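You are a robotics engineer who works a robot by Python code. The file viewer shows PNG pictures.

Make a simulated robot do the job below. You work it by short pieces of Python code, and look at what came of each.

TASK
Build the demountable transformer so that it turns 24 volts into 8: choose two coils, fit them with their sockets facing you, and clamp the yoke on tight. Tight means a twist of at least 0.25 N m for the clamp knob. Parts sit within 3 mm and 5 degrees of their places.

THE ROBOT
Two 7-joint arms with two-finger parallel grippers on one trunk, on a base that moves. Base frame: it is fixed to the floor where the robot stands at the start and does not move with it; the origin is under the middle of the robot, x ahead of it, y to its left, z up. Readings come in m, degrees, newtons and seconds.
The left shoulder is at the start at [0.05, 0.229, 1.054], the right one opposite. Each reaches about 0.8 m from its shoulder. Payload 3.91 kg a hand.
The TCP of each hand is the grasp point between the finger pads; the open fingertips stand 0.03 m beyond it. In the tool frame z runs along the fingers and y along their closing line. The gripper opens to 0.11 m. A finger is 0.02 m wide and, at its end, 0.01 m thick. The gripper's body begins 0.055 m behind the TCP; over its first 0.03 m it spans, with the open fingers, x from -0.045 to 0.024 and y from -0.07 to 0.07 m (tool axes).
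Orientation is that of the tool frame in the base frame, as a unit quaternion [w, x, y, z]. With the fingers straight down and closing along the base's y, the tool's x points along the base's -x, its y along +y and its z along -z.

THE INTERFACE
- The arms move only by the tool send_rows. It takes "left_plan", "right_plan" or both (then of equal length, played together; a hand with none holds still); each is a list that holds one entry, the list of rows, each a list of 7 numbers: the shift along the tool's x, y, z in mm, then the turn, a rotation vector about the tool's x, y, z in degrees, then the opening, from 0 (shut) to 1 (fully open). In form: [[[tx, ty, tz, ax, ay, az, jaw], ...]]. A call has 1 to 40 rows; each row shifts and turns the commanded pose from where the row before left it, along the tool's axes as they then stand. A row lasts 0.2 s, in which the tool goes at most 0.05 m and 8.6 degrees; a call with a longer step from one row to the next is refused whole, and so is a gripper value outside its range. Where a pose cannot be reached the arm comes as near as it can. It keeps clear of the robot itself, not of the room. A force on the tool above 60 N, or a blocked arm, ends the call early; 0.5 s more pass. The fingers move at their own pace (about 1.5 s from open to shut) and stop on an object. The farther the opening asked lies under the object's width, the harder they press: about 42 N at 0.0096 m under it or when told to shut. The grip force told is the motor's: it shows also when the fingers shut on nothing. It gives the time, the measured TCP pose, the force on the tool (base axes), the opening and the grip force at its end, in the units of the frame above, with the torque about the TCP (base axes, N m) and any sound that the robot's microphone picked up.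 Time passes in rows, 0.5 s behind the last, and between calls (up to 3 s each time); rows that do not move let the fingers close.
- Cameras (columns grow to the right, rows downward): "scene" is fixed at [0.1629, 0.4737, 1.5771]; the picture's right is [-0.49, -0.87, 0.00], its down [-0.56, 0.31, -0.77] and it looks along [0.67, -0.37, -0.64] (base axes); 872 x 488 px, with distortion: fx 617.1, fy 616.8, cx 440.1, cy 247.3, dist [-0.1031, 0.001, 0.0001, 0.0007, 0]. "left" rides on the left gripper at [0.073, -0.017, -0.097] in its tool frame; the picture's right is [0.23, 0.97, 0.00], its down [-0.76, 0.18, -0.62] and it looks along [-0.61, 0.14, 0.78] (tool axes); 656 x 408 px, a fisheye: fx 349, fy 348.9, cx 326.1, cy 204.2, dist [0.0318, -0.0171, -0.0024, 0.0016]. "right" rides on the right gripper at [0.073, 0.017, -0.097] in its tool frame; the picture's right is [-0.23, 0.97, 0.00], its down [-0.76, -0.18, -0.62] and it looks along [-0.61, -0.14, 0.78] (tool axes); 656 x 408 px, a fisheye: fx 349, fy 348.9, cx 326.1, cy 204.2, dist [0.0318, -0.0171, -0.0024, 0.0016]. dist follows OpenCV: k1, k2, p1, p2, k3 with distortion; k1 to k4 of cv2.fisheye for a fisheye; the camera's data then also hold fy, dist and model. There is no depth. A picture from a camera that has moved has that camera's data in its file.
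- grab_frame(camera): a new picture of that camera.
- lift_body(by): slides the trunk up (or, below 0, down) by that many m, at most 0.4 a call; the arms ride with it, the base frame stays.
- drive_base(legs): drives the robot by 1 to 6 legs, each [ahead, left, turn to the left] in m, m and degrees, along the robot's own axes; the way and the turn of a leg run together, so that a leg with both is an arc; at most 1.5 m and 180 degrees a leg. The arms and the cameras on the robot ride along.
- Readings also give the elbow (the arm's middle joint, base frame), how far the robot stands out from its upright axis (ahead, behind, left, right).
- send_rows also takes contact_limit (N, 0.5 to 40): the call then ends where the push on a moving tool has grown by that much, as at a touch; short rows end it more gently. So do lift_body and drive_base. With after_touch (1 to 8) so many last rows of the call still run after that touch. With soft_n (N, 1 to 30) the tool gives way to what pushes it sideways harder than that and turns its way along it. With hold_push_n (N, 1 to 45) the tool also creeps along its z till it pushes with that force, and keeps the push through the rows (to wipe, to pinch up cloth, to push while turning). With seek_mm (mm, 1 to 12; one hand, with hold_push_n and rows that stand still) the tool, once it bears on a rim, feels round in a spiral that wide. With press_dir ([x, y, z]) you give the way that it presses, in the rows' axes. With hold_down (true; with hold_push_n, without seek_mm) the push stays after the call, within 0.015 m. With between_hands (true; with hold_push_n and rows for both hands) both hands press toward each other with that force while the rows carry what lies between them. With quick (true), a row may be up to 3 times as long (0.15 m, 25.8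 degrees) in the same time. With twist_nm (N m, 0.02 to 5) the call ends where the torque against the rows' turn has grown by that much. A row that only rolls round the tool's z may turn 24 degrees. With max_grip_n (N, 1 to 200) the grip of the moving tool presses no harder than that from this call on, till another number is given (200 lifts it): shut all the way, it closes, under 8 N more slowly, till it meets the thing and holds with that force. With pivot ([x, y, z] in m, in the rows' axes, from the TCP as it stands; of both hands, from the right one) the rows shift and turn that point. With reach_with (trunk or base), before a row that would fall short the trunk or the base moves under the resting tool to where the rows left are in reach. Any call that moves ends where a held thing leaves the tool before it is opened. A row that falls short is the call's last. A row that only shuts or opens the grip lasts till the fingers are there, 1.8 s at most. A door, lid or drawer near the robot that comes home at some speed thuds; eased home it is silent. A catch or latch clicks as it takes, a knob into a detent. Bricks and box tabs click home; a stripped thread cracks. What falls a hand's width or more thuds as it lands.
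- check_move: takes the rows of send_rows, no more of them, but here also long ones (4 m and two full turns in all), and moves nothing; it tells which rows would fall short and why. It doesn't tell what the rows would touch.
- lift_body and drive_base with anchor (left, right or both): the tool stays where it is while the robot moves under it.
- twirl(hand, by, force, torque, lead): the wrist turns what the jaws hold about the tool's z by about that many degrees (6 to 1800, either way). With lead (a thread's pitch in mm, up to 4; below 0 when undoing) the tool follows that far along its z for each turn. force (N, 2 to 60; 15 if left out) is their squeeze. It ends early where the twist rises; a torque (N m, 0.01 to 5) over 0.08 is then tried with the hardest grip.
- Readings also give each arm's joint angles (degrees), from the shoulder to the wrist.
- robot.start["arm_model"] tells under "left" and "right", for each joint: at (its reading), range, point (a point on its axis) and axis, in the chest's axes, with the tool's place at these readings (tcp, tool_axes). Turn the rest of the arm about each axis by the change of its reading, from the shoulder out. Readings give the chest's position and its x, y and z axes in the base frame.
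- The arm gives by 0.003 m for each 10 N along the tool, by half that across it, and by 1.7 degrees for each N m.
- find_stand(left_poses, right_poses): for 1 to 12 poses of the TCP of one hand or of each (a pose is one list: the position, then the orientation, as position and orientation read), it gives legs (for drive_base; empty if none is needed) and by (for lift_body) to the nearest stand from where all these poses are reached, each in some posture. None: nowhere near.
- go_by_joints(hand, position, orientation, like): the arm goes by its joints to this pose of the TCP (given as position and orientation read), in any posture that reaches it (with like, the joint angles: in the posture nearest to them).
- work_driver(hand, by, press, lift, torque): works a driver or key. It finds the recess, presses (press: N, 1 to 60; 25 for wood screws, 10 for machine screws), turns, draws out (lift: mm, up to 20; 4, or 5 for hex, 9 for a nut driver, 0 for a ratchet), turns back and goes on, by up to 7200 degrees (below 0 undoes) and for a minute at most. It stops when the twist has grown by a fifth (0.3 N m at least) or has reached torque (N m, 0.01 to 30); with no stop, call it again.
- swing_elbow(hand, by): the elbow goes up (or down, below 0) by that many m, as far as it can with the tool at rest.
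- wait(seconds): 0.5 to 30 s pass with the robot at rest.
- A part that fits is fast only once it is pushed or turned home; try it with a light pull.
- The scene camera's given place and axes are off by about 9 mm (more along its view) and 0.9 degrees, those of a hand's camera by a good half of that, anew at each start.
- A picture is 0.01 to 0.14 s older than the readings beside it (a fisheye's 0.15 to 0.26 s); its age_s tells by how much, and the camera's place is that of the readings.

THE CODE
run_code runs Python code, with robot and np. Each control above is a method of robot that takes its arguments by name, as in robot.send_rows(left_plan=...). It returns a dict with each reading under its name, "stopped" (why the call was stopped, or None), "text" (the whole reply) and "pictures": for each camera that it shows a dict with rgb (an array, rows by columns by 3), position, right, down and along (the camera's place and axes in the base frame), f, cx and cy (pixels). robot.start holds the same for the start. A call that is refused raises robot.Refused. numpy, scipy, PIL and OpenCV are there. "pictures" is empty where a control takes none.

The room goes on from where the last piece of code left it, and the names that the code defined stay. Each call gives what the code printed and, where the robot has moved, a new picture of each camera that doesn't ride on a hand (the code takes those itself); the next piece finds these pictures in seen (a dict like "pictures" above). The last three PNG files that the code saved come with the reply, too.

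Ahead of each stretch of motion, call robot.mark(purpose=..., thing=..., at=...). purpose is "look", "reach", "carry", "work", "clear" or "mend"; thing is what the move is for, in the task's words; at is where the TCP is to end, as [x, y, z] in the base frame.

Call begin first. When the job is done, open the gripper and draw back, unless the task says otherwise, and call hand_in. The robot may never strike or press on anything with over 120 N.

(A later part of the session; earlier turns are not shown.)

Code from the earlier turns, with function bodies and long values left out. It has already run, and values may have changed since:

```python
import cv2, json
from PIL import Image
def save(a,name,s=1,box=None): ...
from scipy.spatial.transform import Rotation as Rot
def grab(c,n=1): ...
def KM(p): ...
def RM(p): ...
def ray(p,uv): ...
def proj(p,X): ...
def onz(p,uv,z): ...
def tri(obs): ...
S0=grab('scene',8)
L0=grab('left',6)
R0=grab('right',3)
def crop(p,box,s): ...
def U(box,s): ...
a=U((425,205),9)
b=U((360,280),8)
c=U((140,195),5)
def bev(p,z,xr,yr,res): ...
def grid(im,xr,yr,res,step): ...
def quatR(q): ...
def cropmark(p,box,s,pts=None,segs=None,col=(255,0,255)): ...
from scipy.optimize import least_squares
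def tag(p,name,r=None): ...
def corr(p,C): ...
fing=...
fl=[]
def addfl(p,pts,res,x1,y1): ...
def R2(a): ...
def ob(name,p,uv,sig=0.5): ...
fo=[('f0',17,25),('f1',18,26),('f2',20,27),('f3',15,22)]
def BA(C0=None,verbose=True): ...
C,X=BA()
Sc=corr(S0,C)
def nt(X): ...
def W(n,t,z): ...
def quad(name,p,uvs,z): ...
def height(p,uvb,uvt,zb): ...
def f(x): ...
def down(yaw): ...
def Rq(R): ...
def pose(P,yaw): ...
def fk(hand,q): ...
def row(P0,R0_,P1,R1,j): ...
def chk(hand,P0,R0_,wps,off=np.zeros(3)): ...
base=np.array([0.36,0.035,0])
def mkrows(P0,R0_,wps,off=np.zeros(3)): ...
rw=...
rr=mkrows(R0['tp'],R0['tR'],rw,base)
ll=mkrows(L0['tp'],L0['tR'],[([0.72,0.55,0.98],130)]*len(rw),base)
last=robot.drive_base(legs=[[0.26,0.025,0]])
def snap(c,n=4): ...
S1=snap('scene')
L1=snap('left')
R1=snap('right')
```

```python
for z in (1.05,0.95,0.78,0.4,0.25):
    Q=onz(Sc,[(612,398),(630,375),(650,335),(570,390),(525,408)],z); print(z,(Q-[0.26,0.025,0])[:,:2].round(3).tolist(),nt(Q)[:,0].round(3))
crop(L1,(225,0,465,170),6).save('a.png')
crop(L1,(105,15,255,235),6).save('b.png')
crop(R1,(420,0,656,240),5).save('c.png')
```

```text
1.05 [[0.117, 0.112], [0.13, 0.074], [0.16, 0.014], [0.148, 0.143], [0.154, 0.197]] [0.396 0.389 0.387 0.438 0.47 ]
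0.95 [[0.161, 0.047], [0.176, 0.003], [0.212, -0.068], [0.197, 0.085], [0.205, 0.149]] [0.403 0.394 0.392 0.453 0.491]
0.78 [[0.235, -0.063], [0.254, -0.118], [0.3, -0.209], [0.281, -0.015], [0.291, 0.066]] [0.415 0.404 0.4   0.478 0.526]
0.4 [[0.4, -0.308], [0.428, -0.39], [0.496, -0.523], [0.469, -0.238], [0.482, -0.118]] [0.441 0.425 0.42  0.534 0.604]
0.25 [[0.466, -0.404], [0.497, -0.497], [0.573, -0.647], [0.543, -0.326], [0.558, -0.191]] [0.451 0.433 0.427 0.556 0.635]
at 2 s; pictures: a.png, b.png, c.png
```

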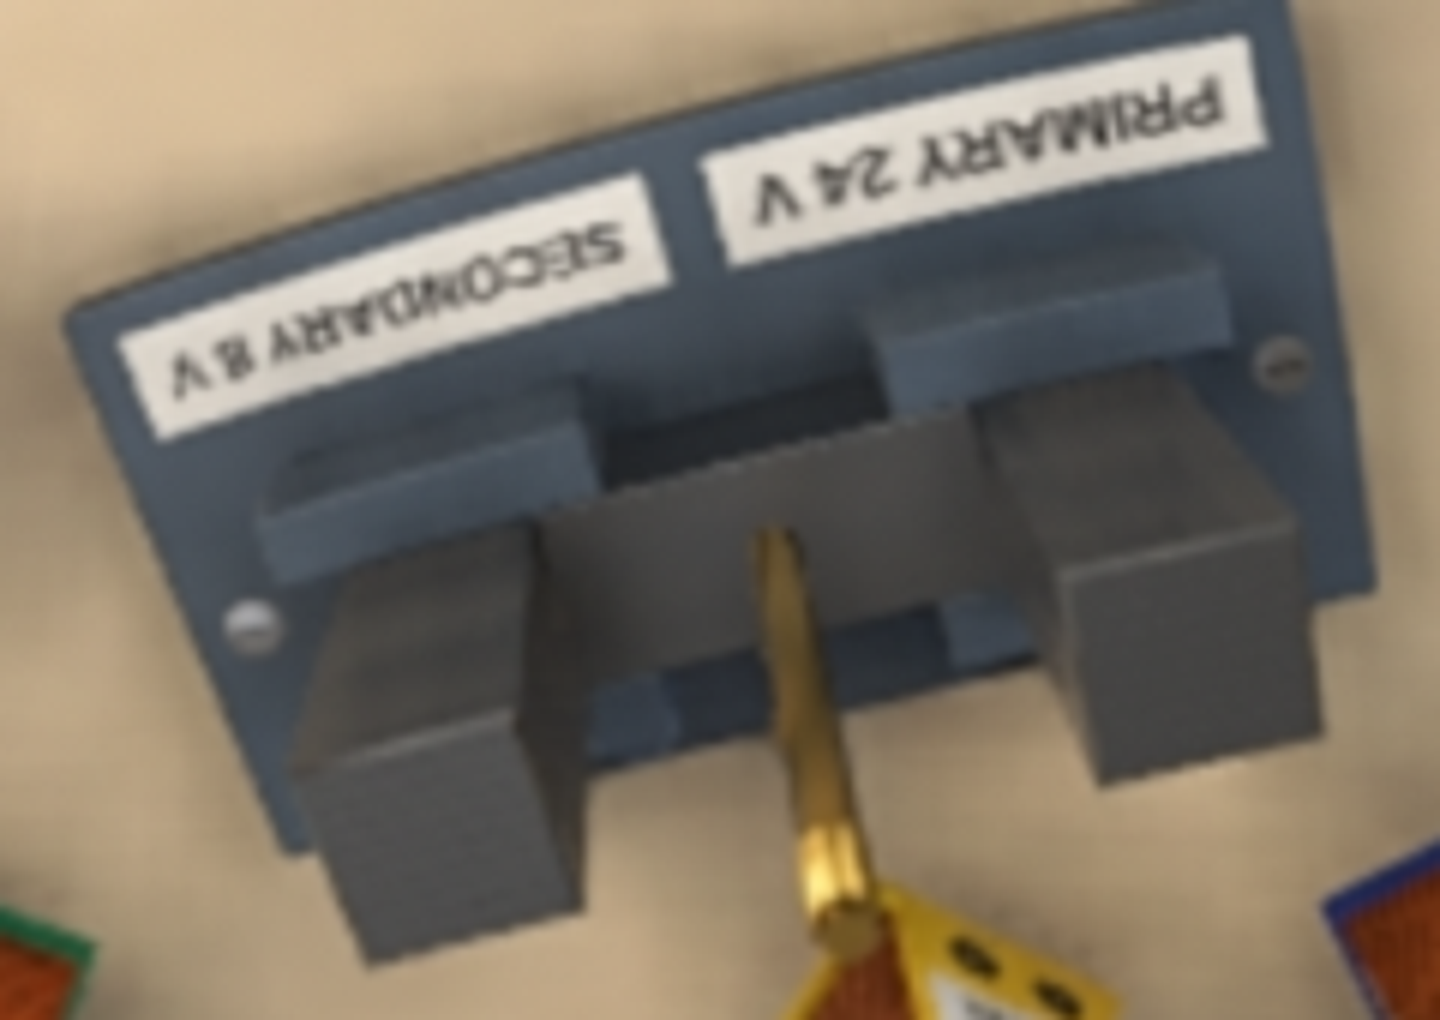

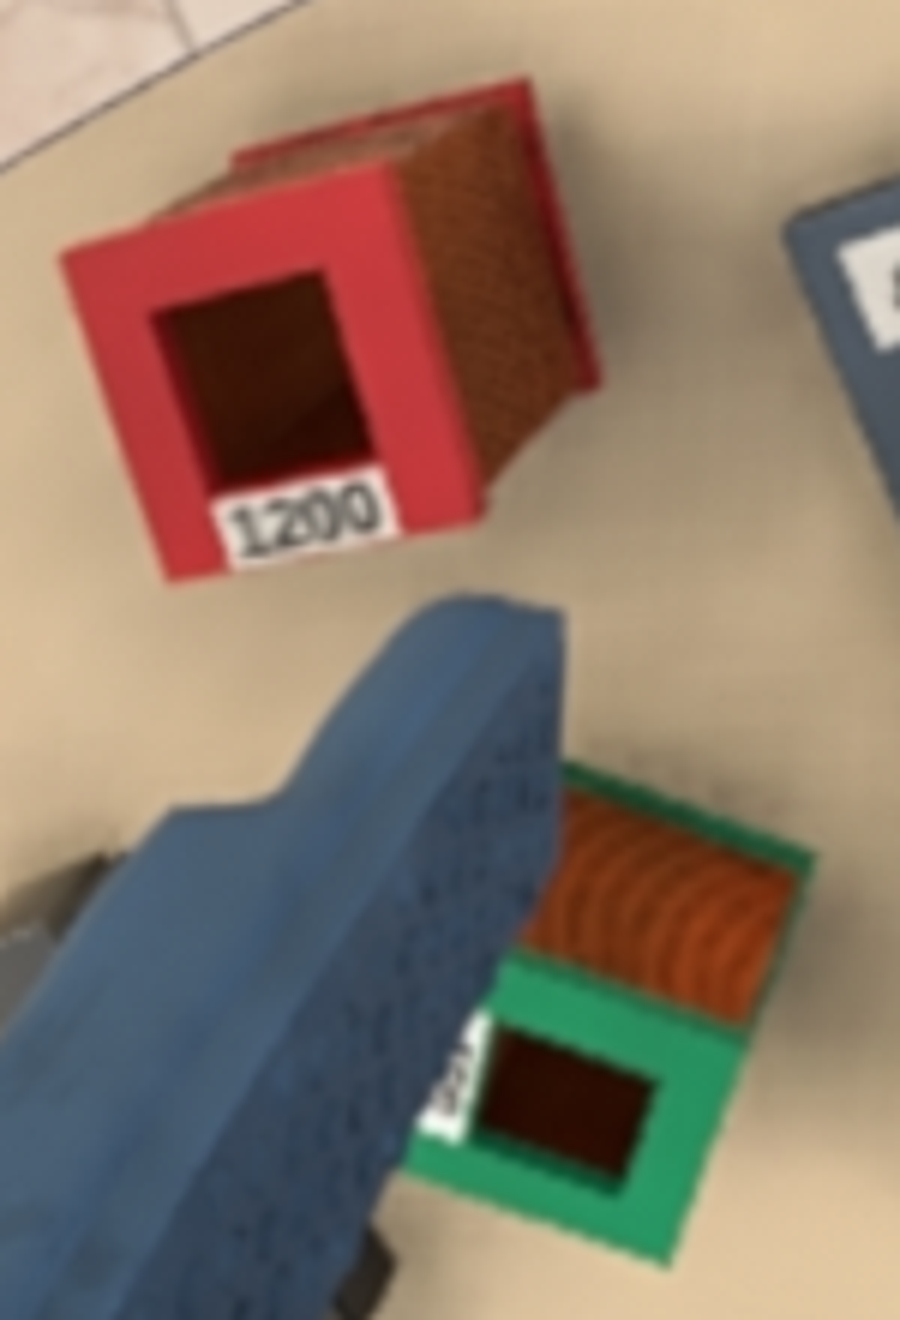

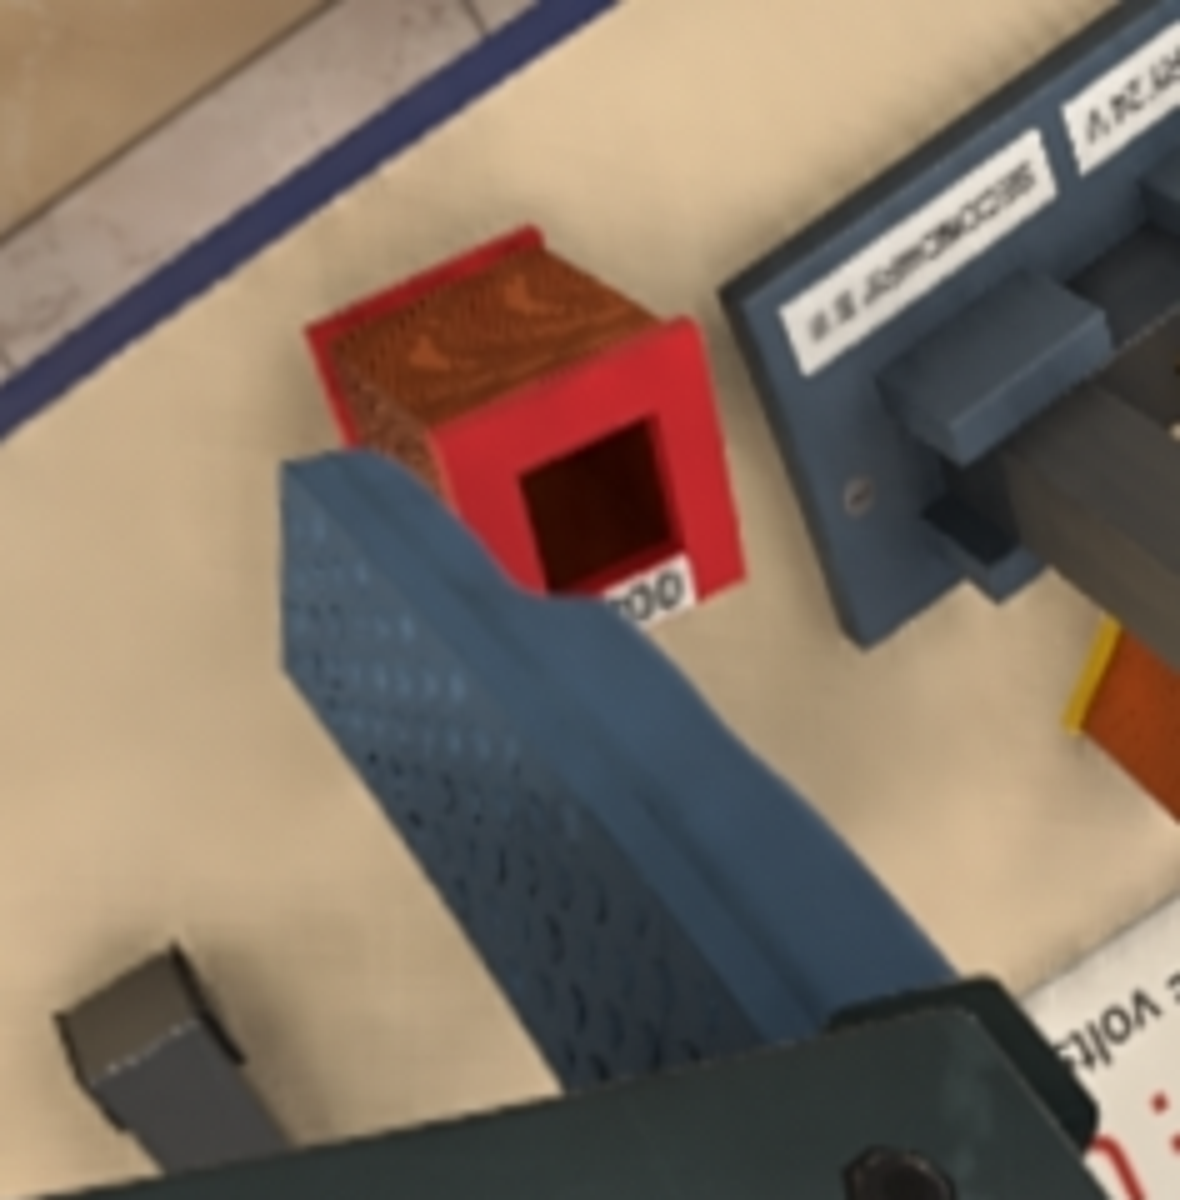

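```python
last=robot.drive_base(legs=[[0.10,0.012,0]],contact_limit=15)
print(last['text'])
S2=snap('scene');L2=snap('left');R2_=snap('right')
save(L2['rgb'],'a.png',2);save(R2_['rgb'],'b.png',2)
```

```text
time: 4.8
left_position: [0.7567, 0.1641, 1.0513]
left_orientation: [0.0, 0.002, 1.0, 0.0]
left_contact_force: [0.1, -0.2, -0.2]
left_ft_torque: [0.01, -0.02, 0.01]
left_gripper_width: 0.1102
left_grasp_force: 0.2
left_joint angles: [100.1, 34.0, -66.9, 104.4, 106.7, -115.2, 76.0]
left_elbow: [0.6743, 0.4238, 1.1095]
right_position: [0.7261, -0.1614, 1.0313]
right_orientation: [-0.002, 0.002, 1.0, 0.0]
right_contact_force: [0.3, 0.1, 1.0]
right_ft_torque: [0.0, 0.01, -0.01]
right_gripper_width: 0.1102
right_grasp_force: 0.1
right_joint angles: [96.4, 47.9, -64.3, 115.4, -71.7, 115.2, -107.4]
right_elbow: [0.6262, -0.4125, 1.0844]
trunk travel left (down, up): [-0.274, 0.229]
robot x, y, heading: [0.3563, 0.0374, -0.4]
stands out: [0.441, 0.295, 0.455, 0.515]
chest position: [0.3599, 0.0361, 1.0538]
chest axes: [[1.0, -0.0054, 0.0002], [0.0054, 1.0, 0.0001], [-0.0002, -0.0001, 1.0]]
at 5 s; pictures: scene, a.png, b.png
```

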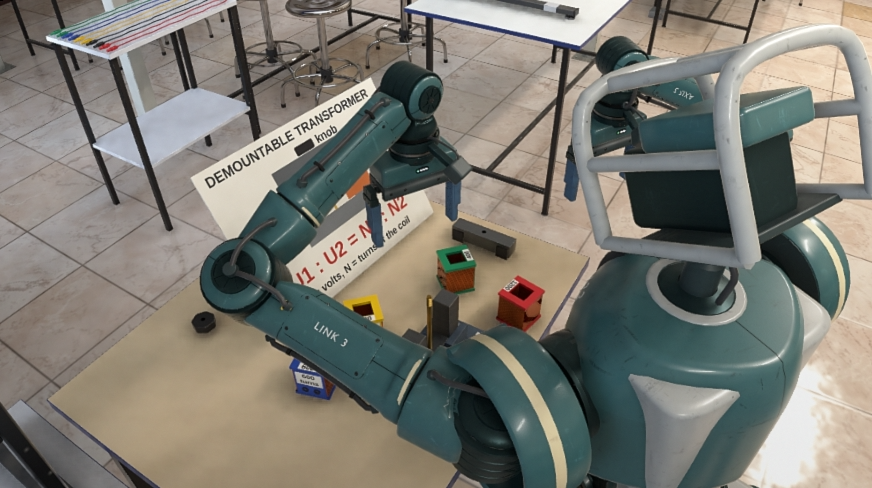

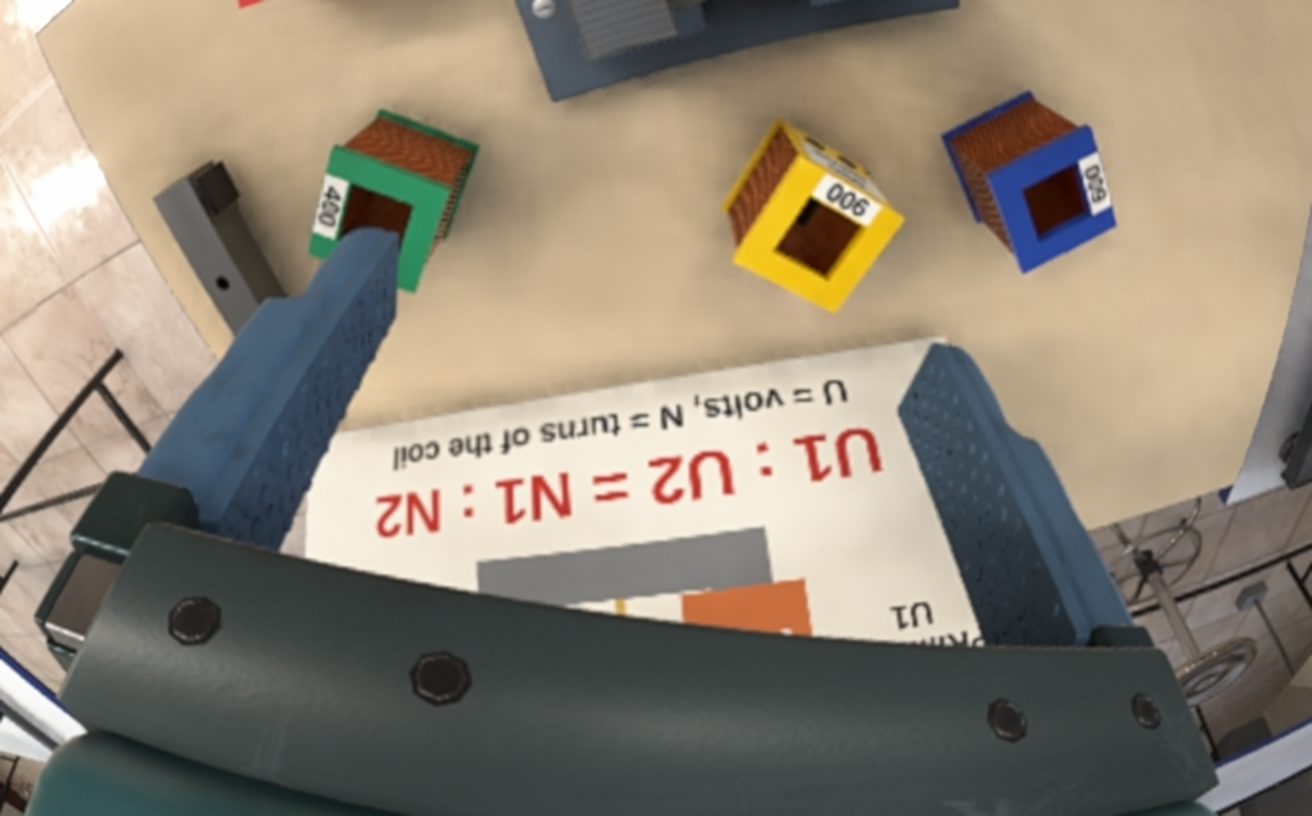

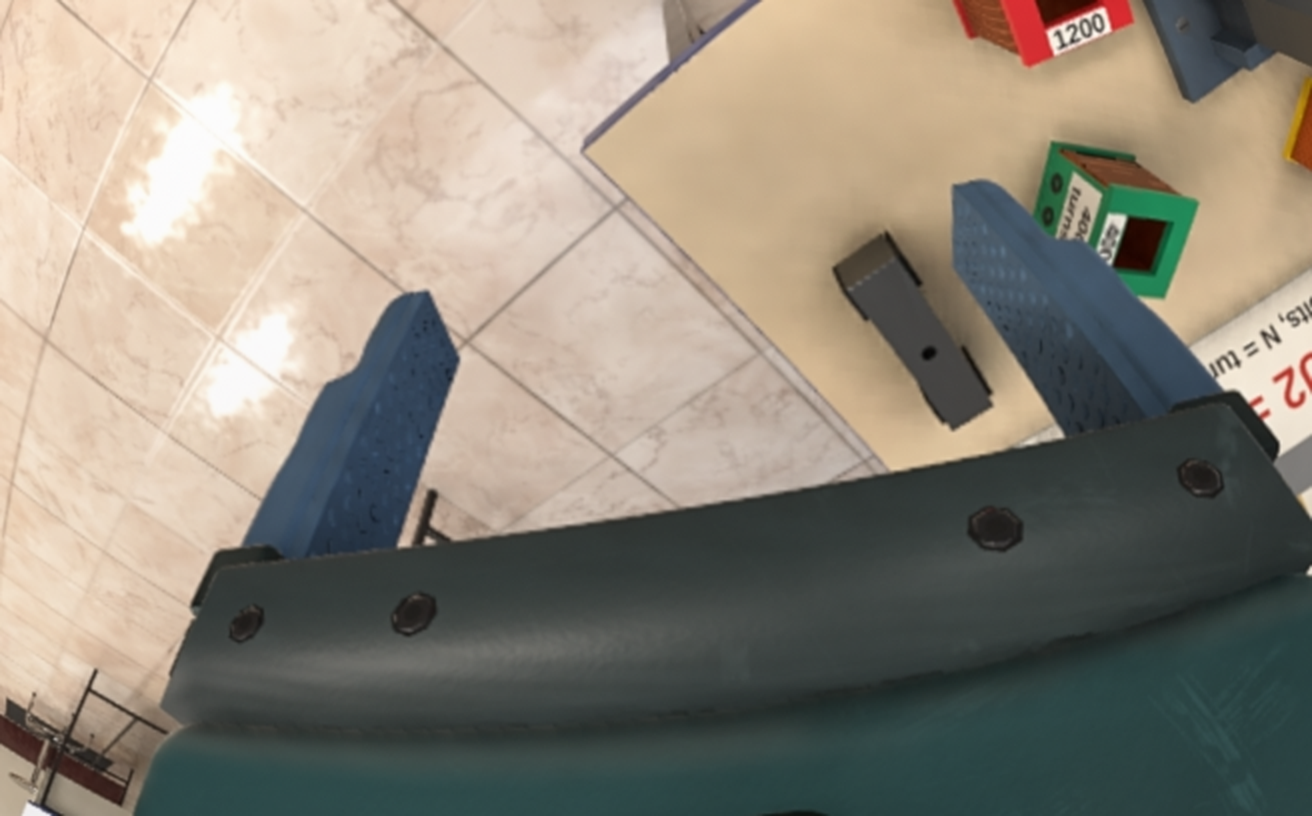

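```python
for p in (L0,L1,L2,R0,R1,R2_): print(p['name'],p['tR'].T@(p['position']-p['tp']),np.degrees(Rot.from_matrix(p['tR'].T@RM(p)).as_rotvec()))
crop(R2_,(405,0,625,225),6).save('a.png')
crop(L2,(65,0,345,180),5).save('b.png')
im=Image.new('RGB',(1500,1200)); im.paste(crop(S1,(395,180,645,300),5),(0,0)); im.paste(crop(S2,(350,140,600,260),5),(0,600)); im.save('c.png')
```

```text
left [ 0.0731 -0.0158 -0.0973] [-32.5494 -25.8382  73.7234]
left [ 0.0718 -0.0166 -0.0975] [-32.4988 -25.6939  73.8882]
left [ 0.0722 -0.0161 -0.0977] [-32.5833 -25.7284  73.8024]
right [ 0.0721  0.0164 -0.0972] [-27.2544 -34.5502  98.8491]
right [ 0.0729  0.0179 -0.0968] [-27.5408 -34.6351  98.8584]
right [ 0.0732  0.0152 -0.0959] [-27.5397 -34.848   98.792 ]
at 5 s; pictures: a.png, b.png, c.png
```

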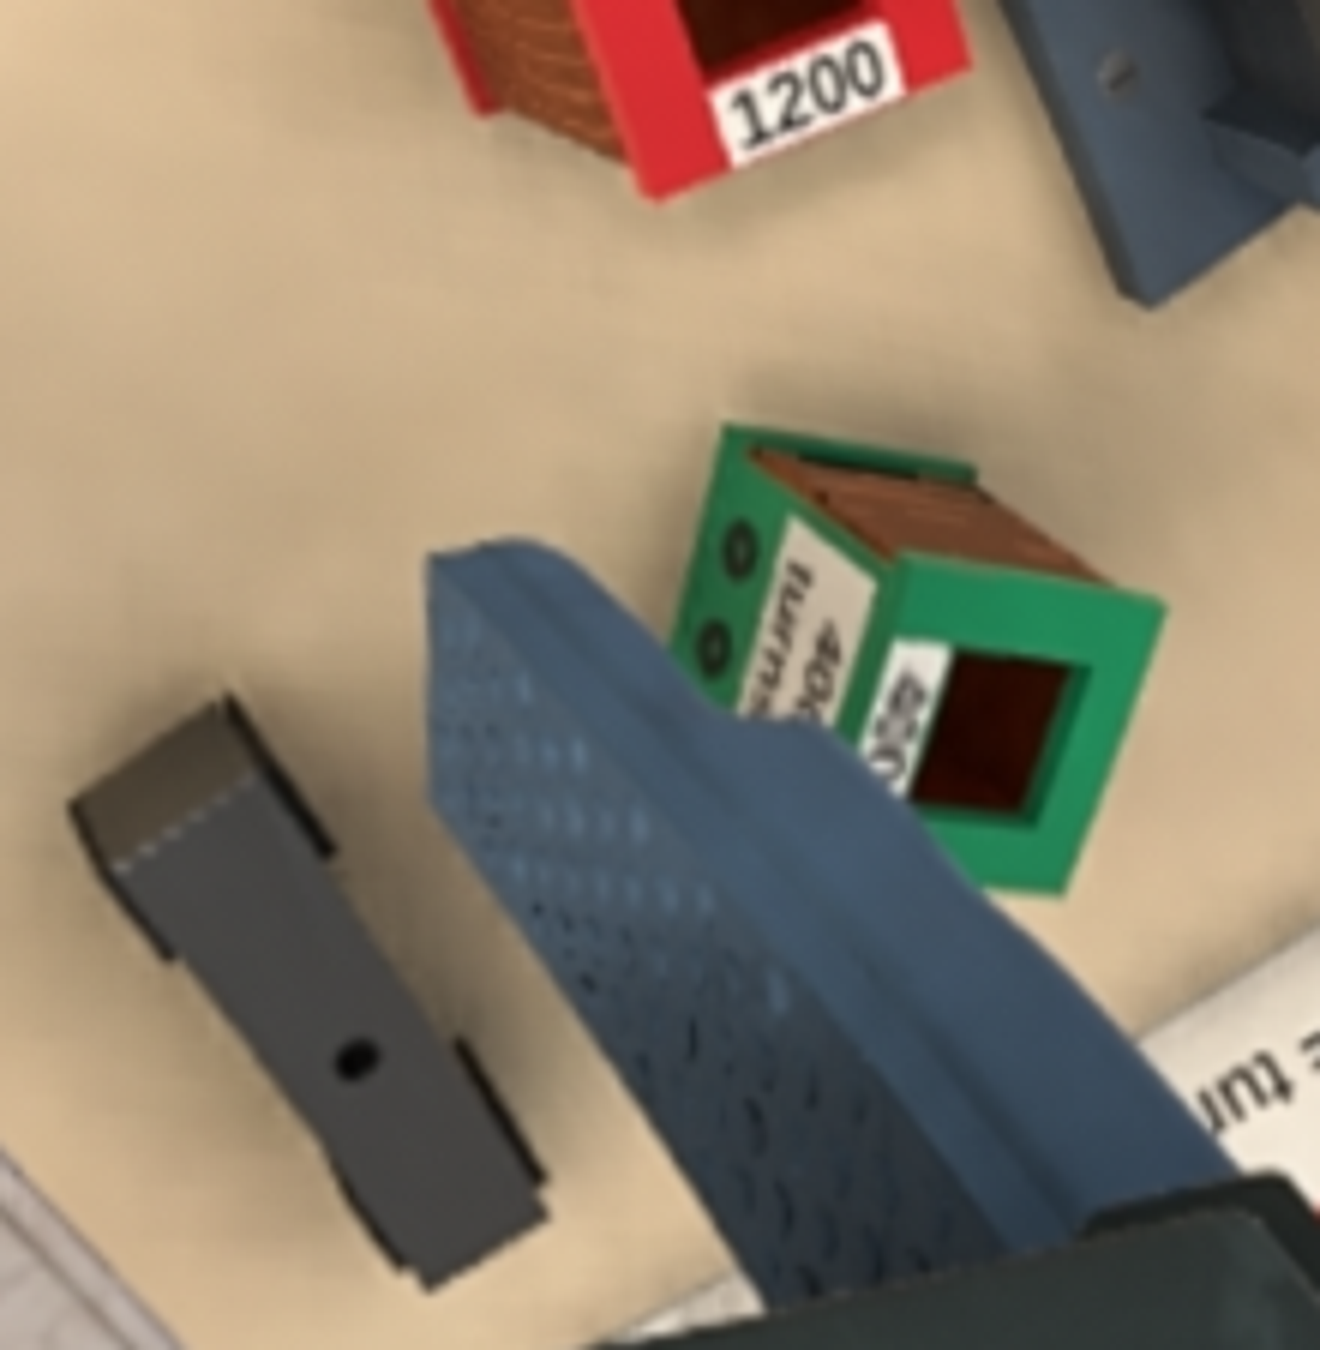

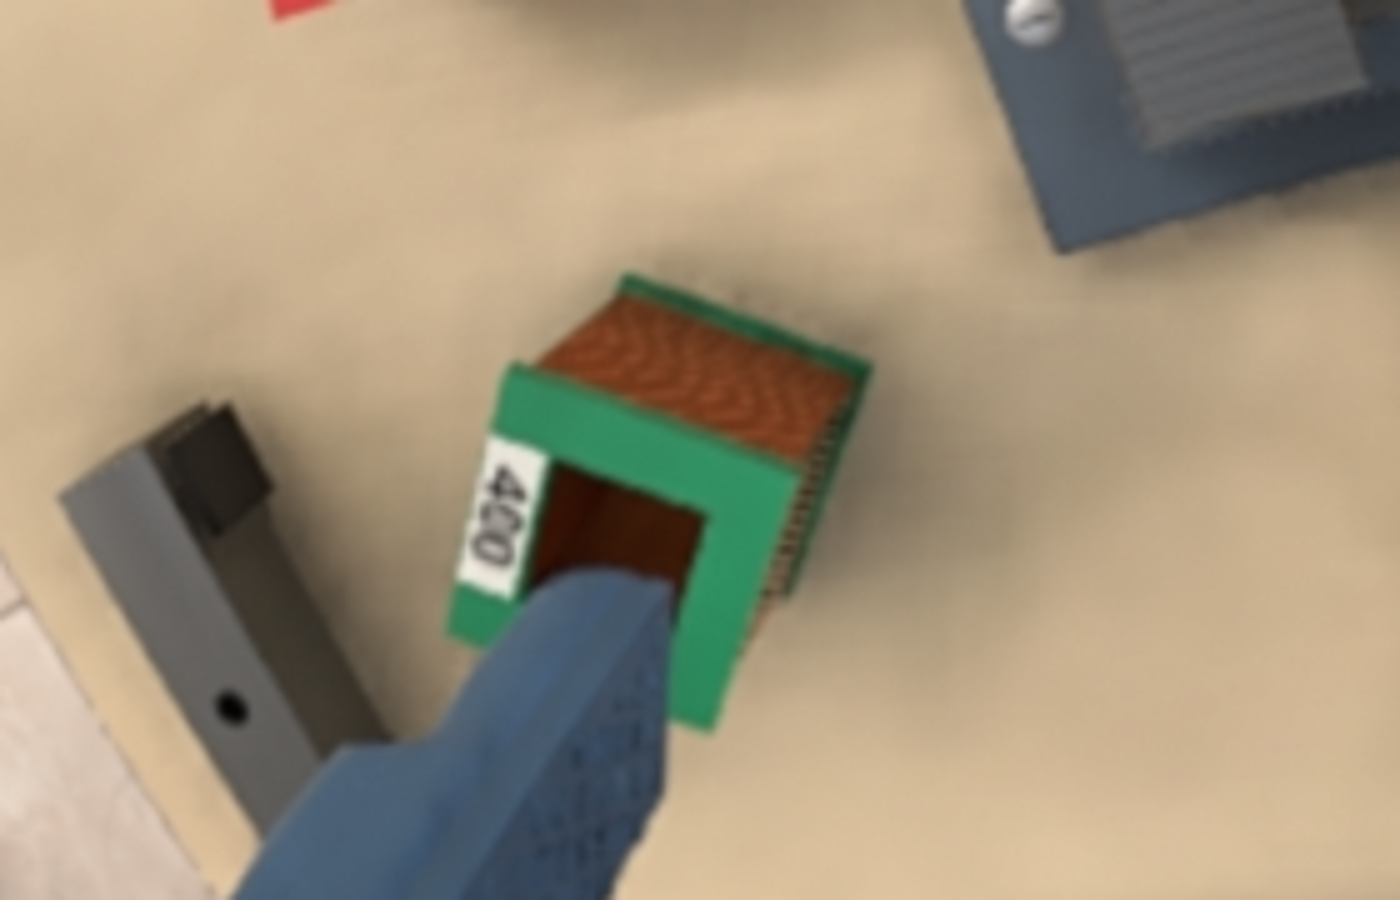

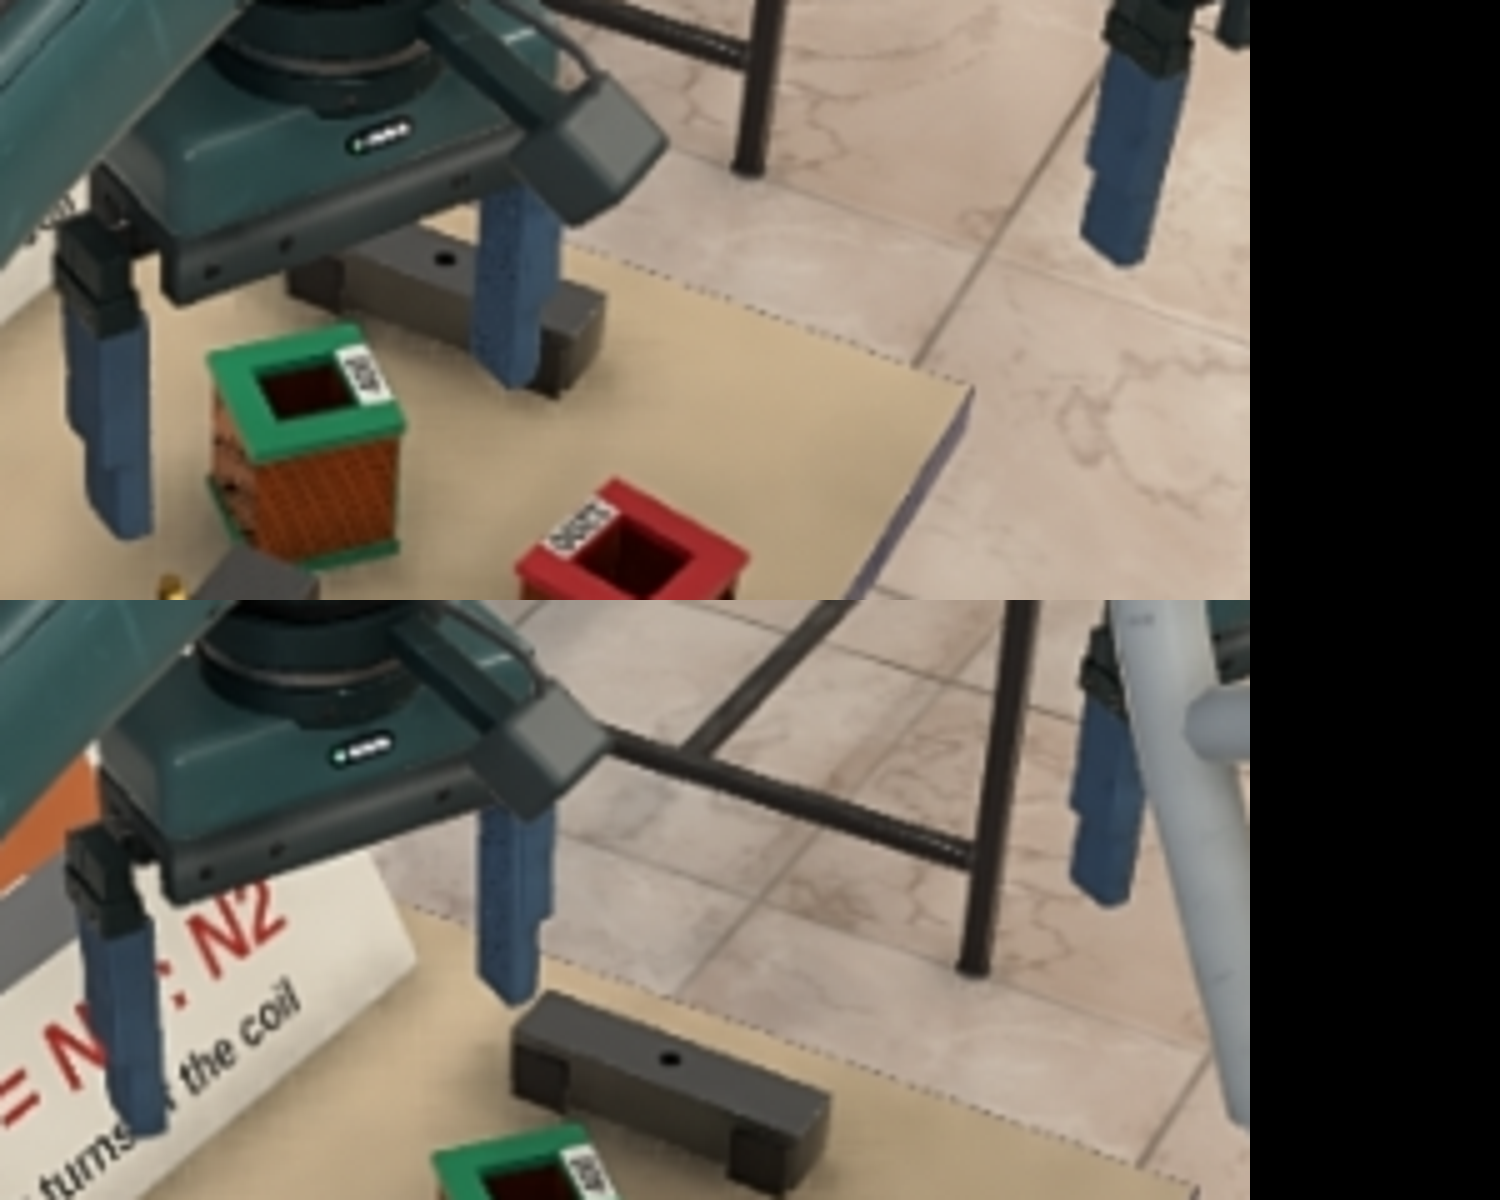

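```python
def orth(R): u,_,vt=np.linalg.svd(R); return u@vt
NOM={'left':(np.array([0.0728,-0.017,-0.097]),orth(np.mean([p['tR'].T@RM(p) for p in (L0,L1,L2)],0))),
     'right':(np.array([0.0728,0.017,-0.097]),orth(np.mean([p['tR'].T@RM(p) for p in (R0,R1,R2_)],0)))}
rv=lambda v: cv2.Rodrigues(np.array(v,float))[0]
PAR={};PRI={}
def par(n,v,sig=None,mean=None):
    PAR[n]=np.atleast_1d(np.array(v,float))
    if sig is not None: PRI[n]=(np.atleast_1d(np.array(v if mean is None else mean,float)),np.array(sig,float))
par('scene',C['scene'],[.009,.009,.015,.016,.016,.016],np.zeros(6))
for h_ in ('left','right'): par(h_,C[h_],[.005,.005,.008,.009,.009,.009],np.zeros(6))
par('ft',[0.0095,0,0.03],[0.001,0.0005,0.001])
VIEW={}
def view(n,p):
    VIEW[n]=p
    if p['name']!='scene':
        t,R=NOM[p['name']]; Rt=orth(RM(p)@R.T); Pt=p['position']-Rt@t
        p['mp']=(Pt+p['tp'])/2; p['mR']=orth(Rt*0.6+p['tR']*0.4); par('v'+n,np.zeros(6),[.0004]*3+[.0012]*3)
def toolp(n,Q=None):
    Q=Q or PAR; p=VIEW[n]; d=Q['v'+n]; return p['mp']+d[:3], rv(d[3:])@p['mR']
def cam(n,Q=None):
    Q=Q or PAR; p=VIEW[n]; d=Q[p['name']]
    if p['name']=='scene': P,R=p['position'],orth(RM(p))
    else:
        Pt,Rt=toolp(n,Q); t,Rn=NOM[p['name']]; P,R=Pt+Rt@t,Rt@Rn
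    q=dict(p); q['position']=P+R@d[:3]; q['right'],q['down'],q['along']=(R@rv(d[3:])).T; return q
for n,p in dict(S0=S0,L0=L0,R0=R0,L1=L1,R1=R1,L2=L2,R2=R2_).items(): view(n,p)
def Rz(a): c_,s_=np.cos(a),np.sin(a); return np.array([[c_,-s_,0],[s_,c_,0],[0,0,1]])
par('zt',0.795,0.02); par('core',[0.6885,0.1816,0.908,np.radians(29)]); par('leg',[0.014,0.014,0.048,0.045],[.003]*4)
par('coil',[0.028,0.028,0.015,0.015,0.062],[.003]*5); par('red',[0.703,-0.003,np.radians(18)]); par('green',[0.8315,0.047,np.radians(-103)])
par('yoke',[0.897,-0.057,np.radians(28)]); par('yd',[0.062,0.014,0.028],[.003]*3); par('zp',0.8048)
def leg(side,sx,sy): return lambda Q: Q['core'][:3]+Rz(Q['core'][3])@[sx*Q['leg'][0],side*Q['leg'][2]+sy*Q['leg'][1],0]
rodtop=lambda Q: Q['core'][:3]+[0,0,Q['leg'][3]]
def cl(Q,kind,sx,sy):
    d=Q['coil']; return np.array({'t':[sx*d[0],sy*d[1],d[4]],'h':[sx*d[2],sy*d[3],d[4]],'b':[sx*d[0],sy*d[1],0]}[kind])
def coil(n,kind,sx,sy): return lambda Q: np.r_[Q[n][:2],Q['zt']]+Rz(Q[n][2])@cl(Q,kind,sx,sy)
def yk(sx,sy): return lambda Q: np.r_[Q['yoke'][:2],Q['zt']]+Rz(Q['yoke'][2])@(Q['yd']*[sx,sy,1])
def fg(v,sx,sy):
    def f(Q):
        P,R=toolp(v,Q); return P+R@[sx*Q['ft'][0],sy*(VIEW[v]['w']/2+Q['ft'][1]),Q['ft'][2]]
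    return f
O=[]
def o(v,fn,uv,sig=0.4,lab=''): O.append((v,fn,np.array(uv,float),sig,lab))
def opl(v,n,uv,z='zp',sig=0.35):
    if n not in PAR: par(n,onz(cam(v),uv,PAR[z][0] if z else 0)[:2])
    o(v,(lambda Q: np.r_[Q[n],Q[z]]) if z else (lambda Q: np.r_[Q[n],0]),uv,sig,n)
nm={id(p):n for n,p in VIEW.items()}
for p,hnd,(sx,sy),uv in fing: o(nm[id(p)],fg(nm[id(hnd)],sx,sy),uv,0.7 if p is S0 else 1.0,'finger')
e=U((395,180),5); o('S0',fg('L1',-1,-1),e(470,357),0.7,'f'); o('S0',fg('L1',1,-1),e(512,392),0.7,'f')
e=U((350,140),5); o('S0',fg('L2',-1,-1),e(477,374),0.7,'f'); o('S0',fg('L2',1,-1),e(513,408),0.7,'f')
for n,i,j in fo:
    for q in (i,j): opl(nm[id(fl[q][0])],n,fl[q][1],None,0.8)
d2=U((0,0),2)
opl('R1','f0',d2(818,113),None,0.7); opl('R1','f2',d2(488,379),None,0.7); opl('R2','f2',d2(461,343),None,0.7)
opl('R0','f4',fl[19][1],None,0.8);opl('R1','f4',d2(636,256),None,0.7); opl('R2','f4',d2(621,206),None,0.9)
la=U((225,0),6); lb=U((105,15),6); rc=U((420,0),5); ra=U((405,0),6); l2=U((65,0),5)
for n,s_,l_,r_,l0 in [('pNL',(558,1097),(1248,34),None,(1173,128)),('pFL',(473,1052),(1269,146),None,(1184,179)),('pNR',(793,770),(698,159),(1062,108),(845,197)),('pFR',(713,733),(730,268),(1082,175),None),
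  ('sNL',(811,738),(640,171),(1037,126),None),('sFL',(733,699),(674,285),(1057,192),None),('sNR',(1018,447),(116,339),(779,309),(517,261)),('sFR',(942,413),(160,443),(806,377),None)]:
    opl('S0',n,b(*s_)); opl('L1',n,la(*l_))
    if r_: opl('R1',n,rc(*r_))
    if l0: opl('L0',n,c(*l0))
par('zs',0.8055)
for v,uv in [('S0',b(316,955)),('L0',c(1194,274)),('L1',la(1283,366))]: opl(v,'scL',uv,'zs')
for v,uv in [('L1',la(253,627)),('R1',rc(858,497)),('R2',ra(1120,75)),('L2',l2(1034,18))]: opl(v,'scR',uv,'zs')
for v,uv in [('S0',U((395,180),5)(972,387)),('R1',d2(652,316)),('R2',d2(582,151)),('L1',d2(65,187)),('L2',d2(37,37))]: opl(v,'tcorner',uv,'zt',0.7)
for key,s_,l_ in [((1,-1,1),(442,550),(1294,520)),((1,-1,-1),(530,450),(1060,577)),((1,1,1),(303,487),(1323,736)),((1,1,-1),(393,386),(1100,788)),
 ((-1,-1,1),(716,212),(515,712)),((-1,-1,-1),(793,123),(292,772)),((-1,1,1),(583,157),(585,912)),((-1,1,-1),(663,70),(368,969))]:
    o('S0',leg(*key),b(*s_),0.5,'leg'); o('L1',leg(*key),la(*l_),0.5,'leg')
o('L2',leg(-1,1,1),l2(1368,87),0.7,'leg');o('L2',leg(-1,1,-1),l2(1148,152),0.7,'leg')
o('S0',rodtop,b(553,132),0.5,'rod');o('L1',rodtop,la(845,930),0.5,'rod')
NL,NR,FR,FL=(-1,1),(-1,-1),(1,-1),(1,1)
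def oc(v,n,f,items):
    for kind,cn,xy in items: o(v,coil(n,kind,*cn),f(*xy),0.45,n+kind)
oc('S0','red',a,[('t',NL,(903,932)),('t',NR,(1080,772)),('t',FR,(836,632)),('t',FL,(657,793)),('h',NL,(890,862)),('h',NR,(980,778)),('h',FL,(760,785)),('b',NL,(872,1168)),('b',NR,(1044,1003))])
oc('L0','red',c,[('t',NR,(76,320)),('t',FL,(331,455)),('b',NL,(322,150)),('b',NR,(148,160))])
oc('L1','red',lb,[('t',NL,(385,161)),('t',NR,(60,258)),('t',FR,(168,585)),('t',FL,(480,521)),('h',NL,(325,269)),('h',NR,(148,314)),('b',NL,(528,76)),('b',NR,(231,156))])
oc('R1','red',rc,[('t',NL,(697,328)),('t',FL,(746,577)),('h',NL,(655,415)),('h',NR,(520,474)),('b',NL,(535,225)),('b',NR,(304,329))])
oc('R2','red',ra,[('t',FR,(657,204)),('t',FL,(973,67)),('b',FR,(478,120))]); oc('L2','red',l2,[('t',FR,(274,22))])
# green: object x = socket side (right), object y = far side
gNL,gNR,gFR,gFL=(-1,-1),(1,-1),(1,1),(-1,1)
oc('S0','green',a,[('t',gNL,(190,593)),('t',gNR,(463,533)),('t',gFR,(370,356)),('t',gFL,(102,412)),('h',gNL,(232,532)),('h',gFL,(183,440)),('b',gNR,(450,770))])
oc('L1','green',lb,[('t',gFL,(670,1271)),('t',gNL,(745,1045)),('h',gNL,(660,1079)),('h',gFL,(622,1198)),('b',gNL,(820,850))])
oc('R2','green',ra,[('t',gFL,(1064,898)),('t',gNL,(1168,606)),('t',gNR,(911,563)),('h',gNL,(1092,668)),('h',gFL,(1036,827)),('b',gNR,(724,423))])
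oc('L2','green',l2,[('t',gFL,(712,735)),('t',gNL,(798,478)),('t',gNR,(508,372)),('t',gFR,(445,636)),('h',gNL,(708,515)),('b',gNL,(875,364)),('b',gNR,(628,271))])
for cn,s_,r_ in [(NL,(757,380),(258,773)),(NR,(822,305),(115,870)),(FR,(315,115),(430,1293)),(FL,(245,185),(551,1218)),((0,0),(532,241),(357,1060))]:
    o('S0',yk(*cn),a(*s_),0.5,'yoke');o('R2',yk(*cn),ra(*r_),0.5,'yoke')
o('L2',yk(0,0),l2(232,707),0.4,'yoke');o('L2',yk(*NR),l2(58,497),0.5,'yoke')
def solve(show=('scene','left','right','ft','zt','zp','core','leg','coil','red','green','yoke','yd'),free=None):
    keys=free or list(PAR); idx=np.cumsum([0]+[len(PAR[k]) for k in keys])
    byv={}
    for q in O: byv.setdefault(q[0],[]).append(q)
    def un(x): Q=dict(PAR); Q.update({k:x[idx[i]:idx[i+1]] for i,k in enumerate(keys)}); return Q
    def f(x):
        Q=un(x); r=[]
        for v,qs in byv.items():
            r.append(((proj(cam(v,Q),[q[1](Q) for q in qs]).reshape(-1,2)-[q[2] for q in qs])/np.array([q[3] for q in qs])[:,None]).ravel())
        for k,(m,s) in PRI.items(): r.append((Q[k]-m)/s)
        for g in EXTRA: r.append(np.atleast_1d(g(Q)))
        return np.concatenate(r)
    s=least_squares(f,np.concatenate([PAR[k] for k in keys]),x_scale=0.001,loss='soft_l1',f_scale=2,max_nfev=30)
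    PAR.update(un(s.x)); sd=un(np.sqrt(np.diag(np.linalg.inv(s.jac.T@s.jac))))
    print('chi2',2*s.cost,'dof',len(s.fun)-len(s.x))
    for k in show: print(k,PAR[k],'sd(1e-3)',np.round(sd[k]*1000,2))
    for v,qs in byv.items():
        for q in qs:
            e=proj(cam(v),q[1](PAR))-q[2]
            if np.linalg.norm(e)>3*q[3]: print('  out',v,q[4],q[2].round(0),e.round(1))
EXTRA=[]
solve()
```

```text
chi2 167.4243844359113 dof 263
scene [-0.0003  0.0094 -0.0225 -0.0121  0.0181  0.0113] sd(1e-3) [1.8  1.93 1.54 1.97 1.96 1.51]
left [-0.0027 -0.0046  0.007  -0.0052 -0.0051  0.0028] sd(1e-3) [0.38 0.7  1.35 1.83 1.86 1.47]
right [-0.0078  0.0046  0.0045 -0.0183  0.0014 -0.0023] sd(1e-3) [0.4  0.74 1.41 2.24 1.95 1.56]
ft [0.0095 0.0004 0.03  ] sd(1e-3) [0.17 0.45 0.97]
zt [0.7993] sd(1e-3) [1.54]
zp [0.8105] sd(1e-3) [1.51]
core [0.6876 0.1813 0.91   0.5035] sd(1e-3) [0.7  0.42 1.44 2.96]
leg [0.0146 0.0145 0.0478 0.0436] sd(1e-3) [0.13 0.12 0.16 0.58]
coil [0.0277 0.0281 0.015  0.0149 0.0629] sd(1e-3) [0.1  0.11 0.18 0.17 0.37]
red [ 0.6995 -0.0007  0.3185] sd(1e-3) [0.72 0.41 3.48]
green [ 0.8268  0.0484 -1.7952] sd(1e-3) [0.86 0.5  3.9 ]
yoke [ 0.8932 -0.0564  0.4921] sd(1e-3) [1.07 0.57 4.25]
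yd [0.0625 0.0145 0.0306] sd(1e-3) [0.33 0.25 0.62]
  out R2 f2 [230. 171.] [ 2.1 -0.4]
  out L1 redb [143.  40.] [ 1.5 -0.7]
at 5 s; pictures: none, as the robot has not moved
```

```python
from scipy.ndimage import gaussian_filter1d
CMD={'left':toolp('L2'),'right':toolp('R2')}; JAW={'left':1.0,'right':1.0}
def yawof(R): return np.degrees(np.arctan2(R[1,0],R[0,0]))
def path(hand,wps,step=0.04,dstep=8.0,n=None,smooth=0.5,ease=True):
    # wps: (position, yaw (unwrapped from the present one), jaw); corners are rounded
    P0,Rs=CMD[hand]; y0=yawof(Rs); y0+=360*round((wps[0][1]-y0)/360)
    tilt=Rot.from_matrix(Rs@down(y0).T).as_rotvec()
    K=np.array([np.r_[P0,y0,JAW[hand]]]+[np.r_[w[0],w[1],w[2]] for w in wps])
    cost=lambda K: np.r_[0,np.cumsum(np.maximum(np.maximum(np.linalg.norm(np.diff(K[:,:3],axis=0),axis=1)/step,abs(np.diff(K[:,3]))/dstep),1e-9))]
    s=cost(K); ss=np.linspace(0,s[-1],600); D=np.c_[[np.interp(ss,s,K[:,i]) for i in range(5)]].T
    if len(wps)>1 and smooth:
        E=np.r_[2*D[0]-D[:0:-1],D,2*D[-1]-D[-2::-1]]; D=gaussian_filter1d(E,smooth/s[-1]*600,axis=0)[599:1199]
    s=cost(D); m=n or int(np.ceil(s[-1]+(2 if ease else 0)))
    w=np.ones(m)
    if ease: w=np.minimum(1,np.minimum(np.arange(1,m+1),np.arange(m,0,-1))/3)
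    u=np.cumsum(w)/w.sum(); G=np.c_[[np.interp(u*s[-1],s,D[:,i]) for i in range(5)]].T
    return [(g[:3],rv(tilt*(1-ui))@down(g[3]),float(np.clip(g[4],0,1))) for g,ui in zip(G,u)]
def rows_of(hand,ps):
    P,R=CMD[hand]; out=[]
    for Pn,Rn,j in ps: out.append(row(P,R,Pn,Rn,j)); P,R=Pn,Rn
    return out
def rep(r,hands):
    print('t',r['time'],'stopped',r['stopped'],'chest',r['chest position'])
    for h_ in hands:
        R=quatR(r[h_+'_orientation'])
        print(h_,r[h_+'_position'],'yaw %.2f'%yawof(R),'z',R[:,2],'F',r[h_+'_contact_force'],'T',r[h_+'_ft_torque'],'w',r[h_+'_gripper_width'],'g',r[h_+'_grasp_force'],'\n  q',r[h_+'_joint angles'],'elbow',r[h_+'_elbow'],'err mm',np.round((np.array(r[h_+'_position'])-CMD[h_][0])*1000,1))
    for l in r['text'].split('\n'):
        if not l.startswith(('left_','right_','time','trunk','robot x','stands','chest')): print('  >',l)
def go(plans,check=True,**kw):
    global last
    args={h_+'_plan':[rows_of(h_,ps)] for h_,ps in plans.items()}
    if check:
        t=robot.check_move(**args)['text']
        if not t.startswith('every row is in reach'): raise RuntimeError(t)
    last=robot.send_rows(**args,**kw)
    for h_,ps in plans.items(): CMD[h_]=(np.array(ps[-1][0]),ps[-1][1]); JAW[h_]=ps[-1][2]
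    rep(last,plans)
    if last['stopped']:
        for h_ in plans: sync(h_)
    return last
def sync(h_): CMD[h_]=(np.array(last[h_+'_position']),quatR(last[h_+'_orientation']))
def still(h_,j,n=1): return [(CMD[h_][0],CMD[h_][1],j)]*n
RED=np.r_[PAR['red'][:2],PAR['zt']+PAR['coil'][4]]; yr_=np.degrees(PAR['red'][2])+90
tgt=RED+[0,0,0.055]
pl=path('left',[([0.74,0.56,1.0],150,0.6)],n=13); pr=path('right',[(tgt+[0,-0.01,0.04],yr_+8,0.75),(tgt,yr_,0.72)],n=13)
robot.mark(purpose='reach',thing='1200-turn coil',at=tgt.tolist())
go({'left':pl,'right':pr})
L3=snap('left');R3=snap('right');view('R3',R3);view('L3',L3)
save(L3['rgb'],'a.png',2)
def coilsegs(P,R,Q=None):
    Q=Q or PAR; out=[]
    for kind in 'thb':
        pts=[P+R@cl(Q,kind,*cn) for cn in (NL,NR,FR,FL,NL)]; out+=list(zip(pts[:-1],pts[1:]))
    return out
def tblcoil(n): return np.r_[PAR[n][:2],PAR['zt']],Rz(PAR[n][2])
cropmark(cam('R3'),(0,0,656,408),2,None,coilsegs(*tblcoil('red'))+coilsegs(*tblcoil('green')),col=(0,255,255)).save('b.png')
```

```text
t 7.8 stopped None chest [0.36, 0.0362, 1.0541]
left [0.7383, 0.5592, 0.9986] yaw 149.98 z [-0.0033  0.003  -1.    ] F [0.1, -0.3, -0.4] T [0.0, -0.02, 0.02] w 0.0656 g 0.0 
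  q [106.5, 83.8, -83.3, 89.4, 91.6, -113.3, -23.7] elbow [0.4644, 0.5706, 1.0706] err mm [-1.7 -0.8 -1.4]
right [0.701, -0.0019, 0.9183] yaw 108.14 z [ 0.0021 -0.004  -1.    ] F [0.1, -0.3, -0.2] T [0.02, -0.01, 0.02] w 0.0789 g 0.0 
  q [104.5, 23.6, -94.1, 116.8, -77.4, 85.8, -16.1] elbow [0.6929, -0.3028, 1.1247] err mm [ 1.5 -1.2  1.1]
  > left joints allow a turn about the tool's z of: [140.0, -190.0]
  > right joints allow a turn about the tool's z of: [240.0, -150.0]
at 8 s; pictures: scene, a.png, b.png
```

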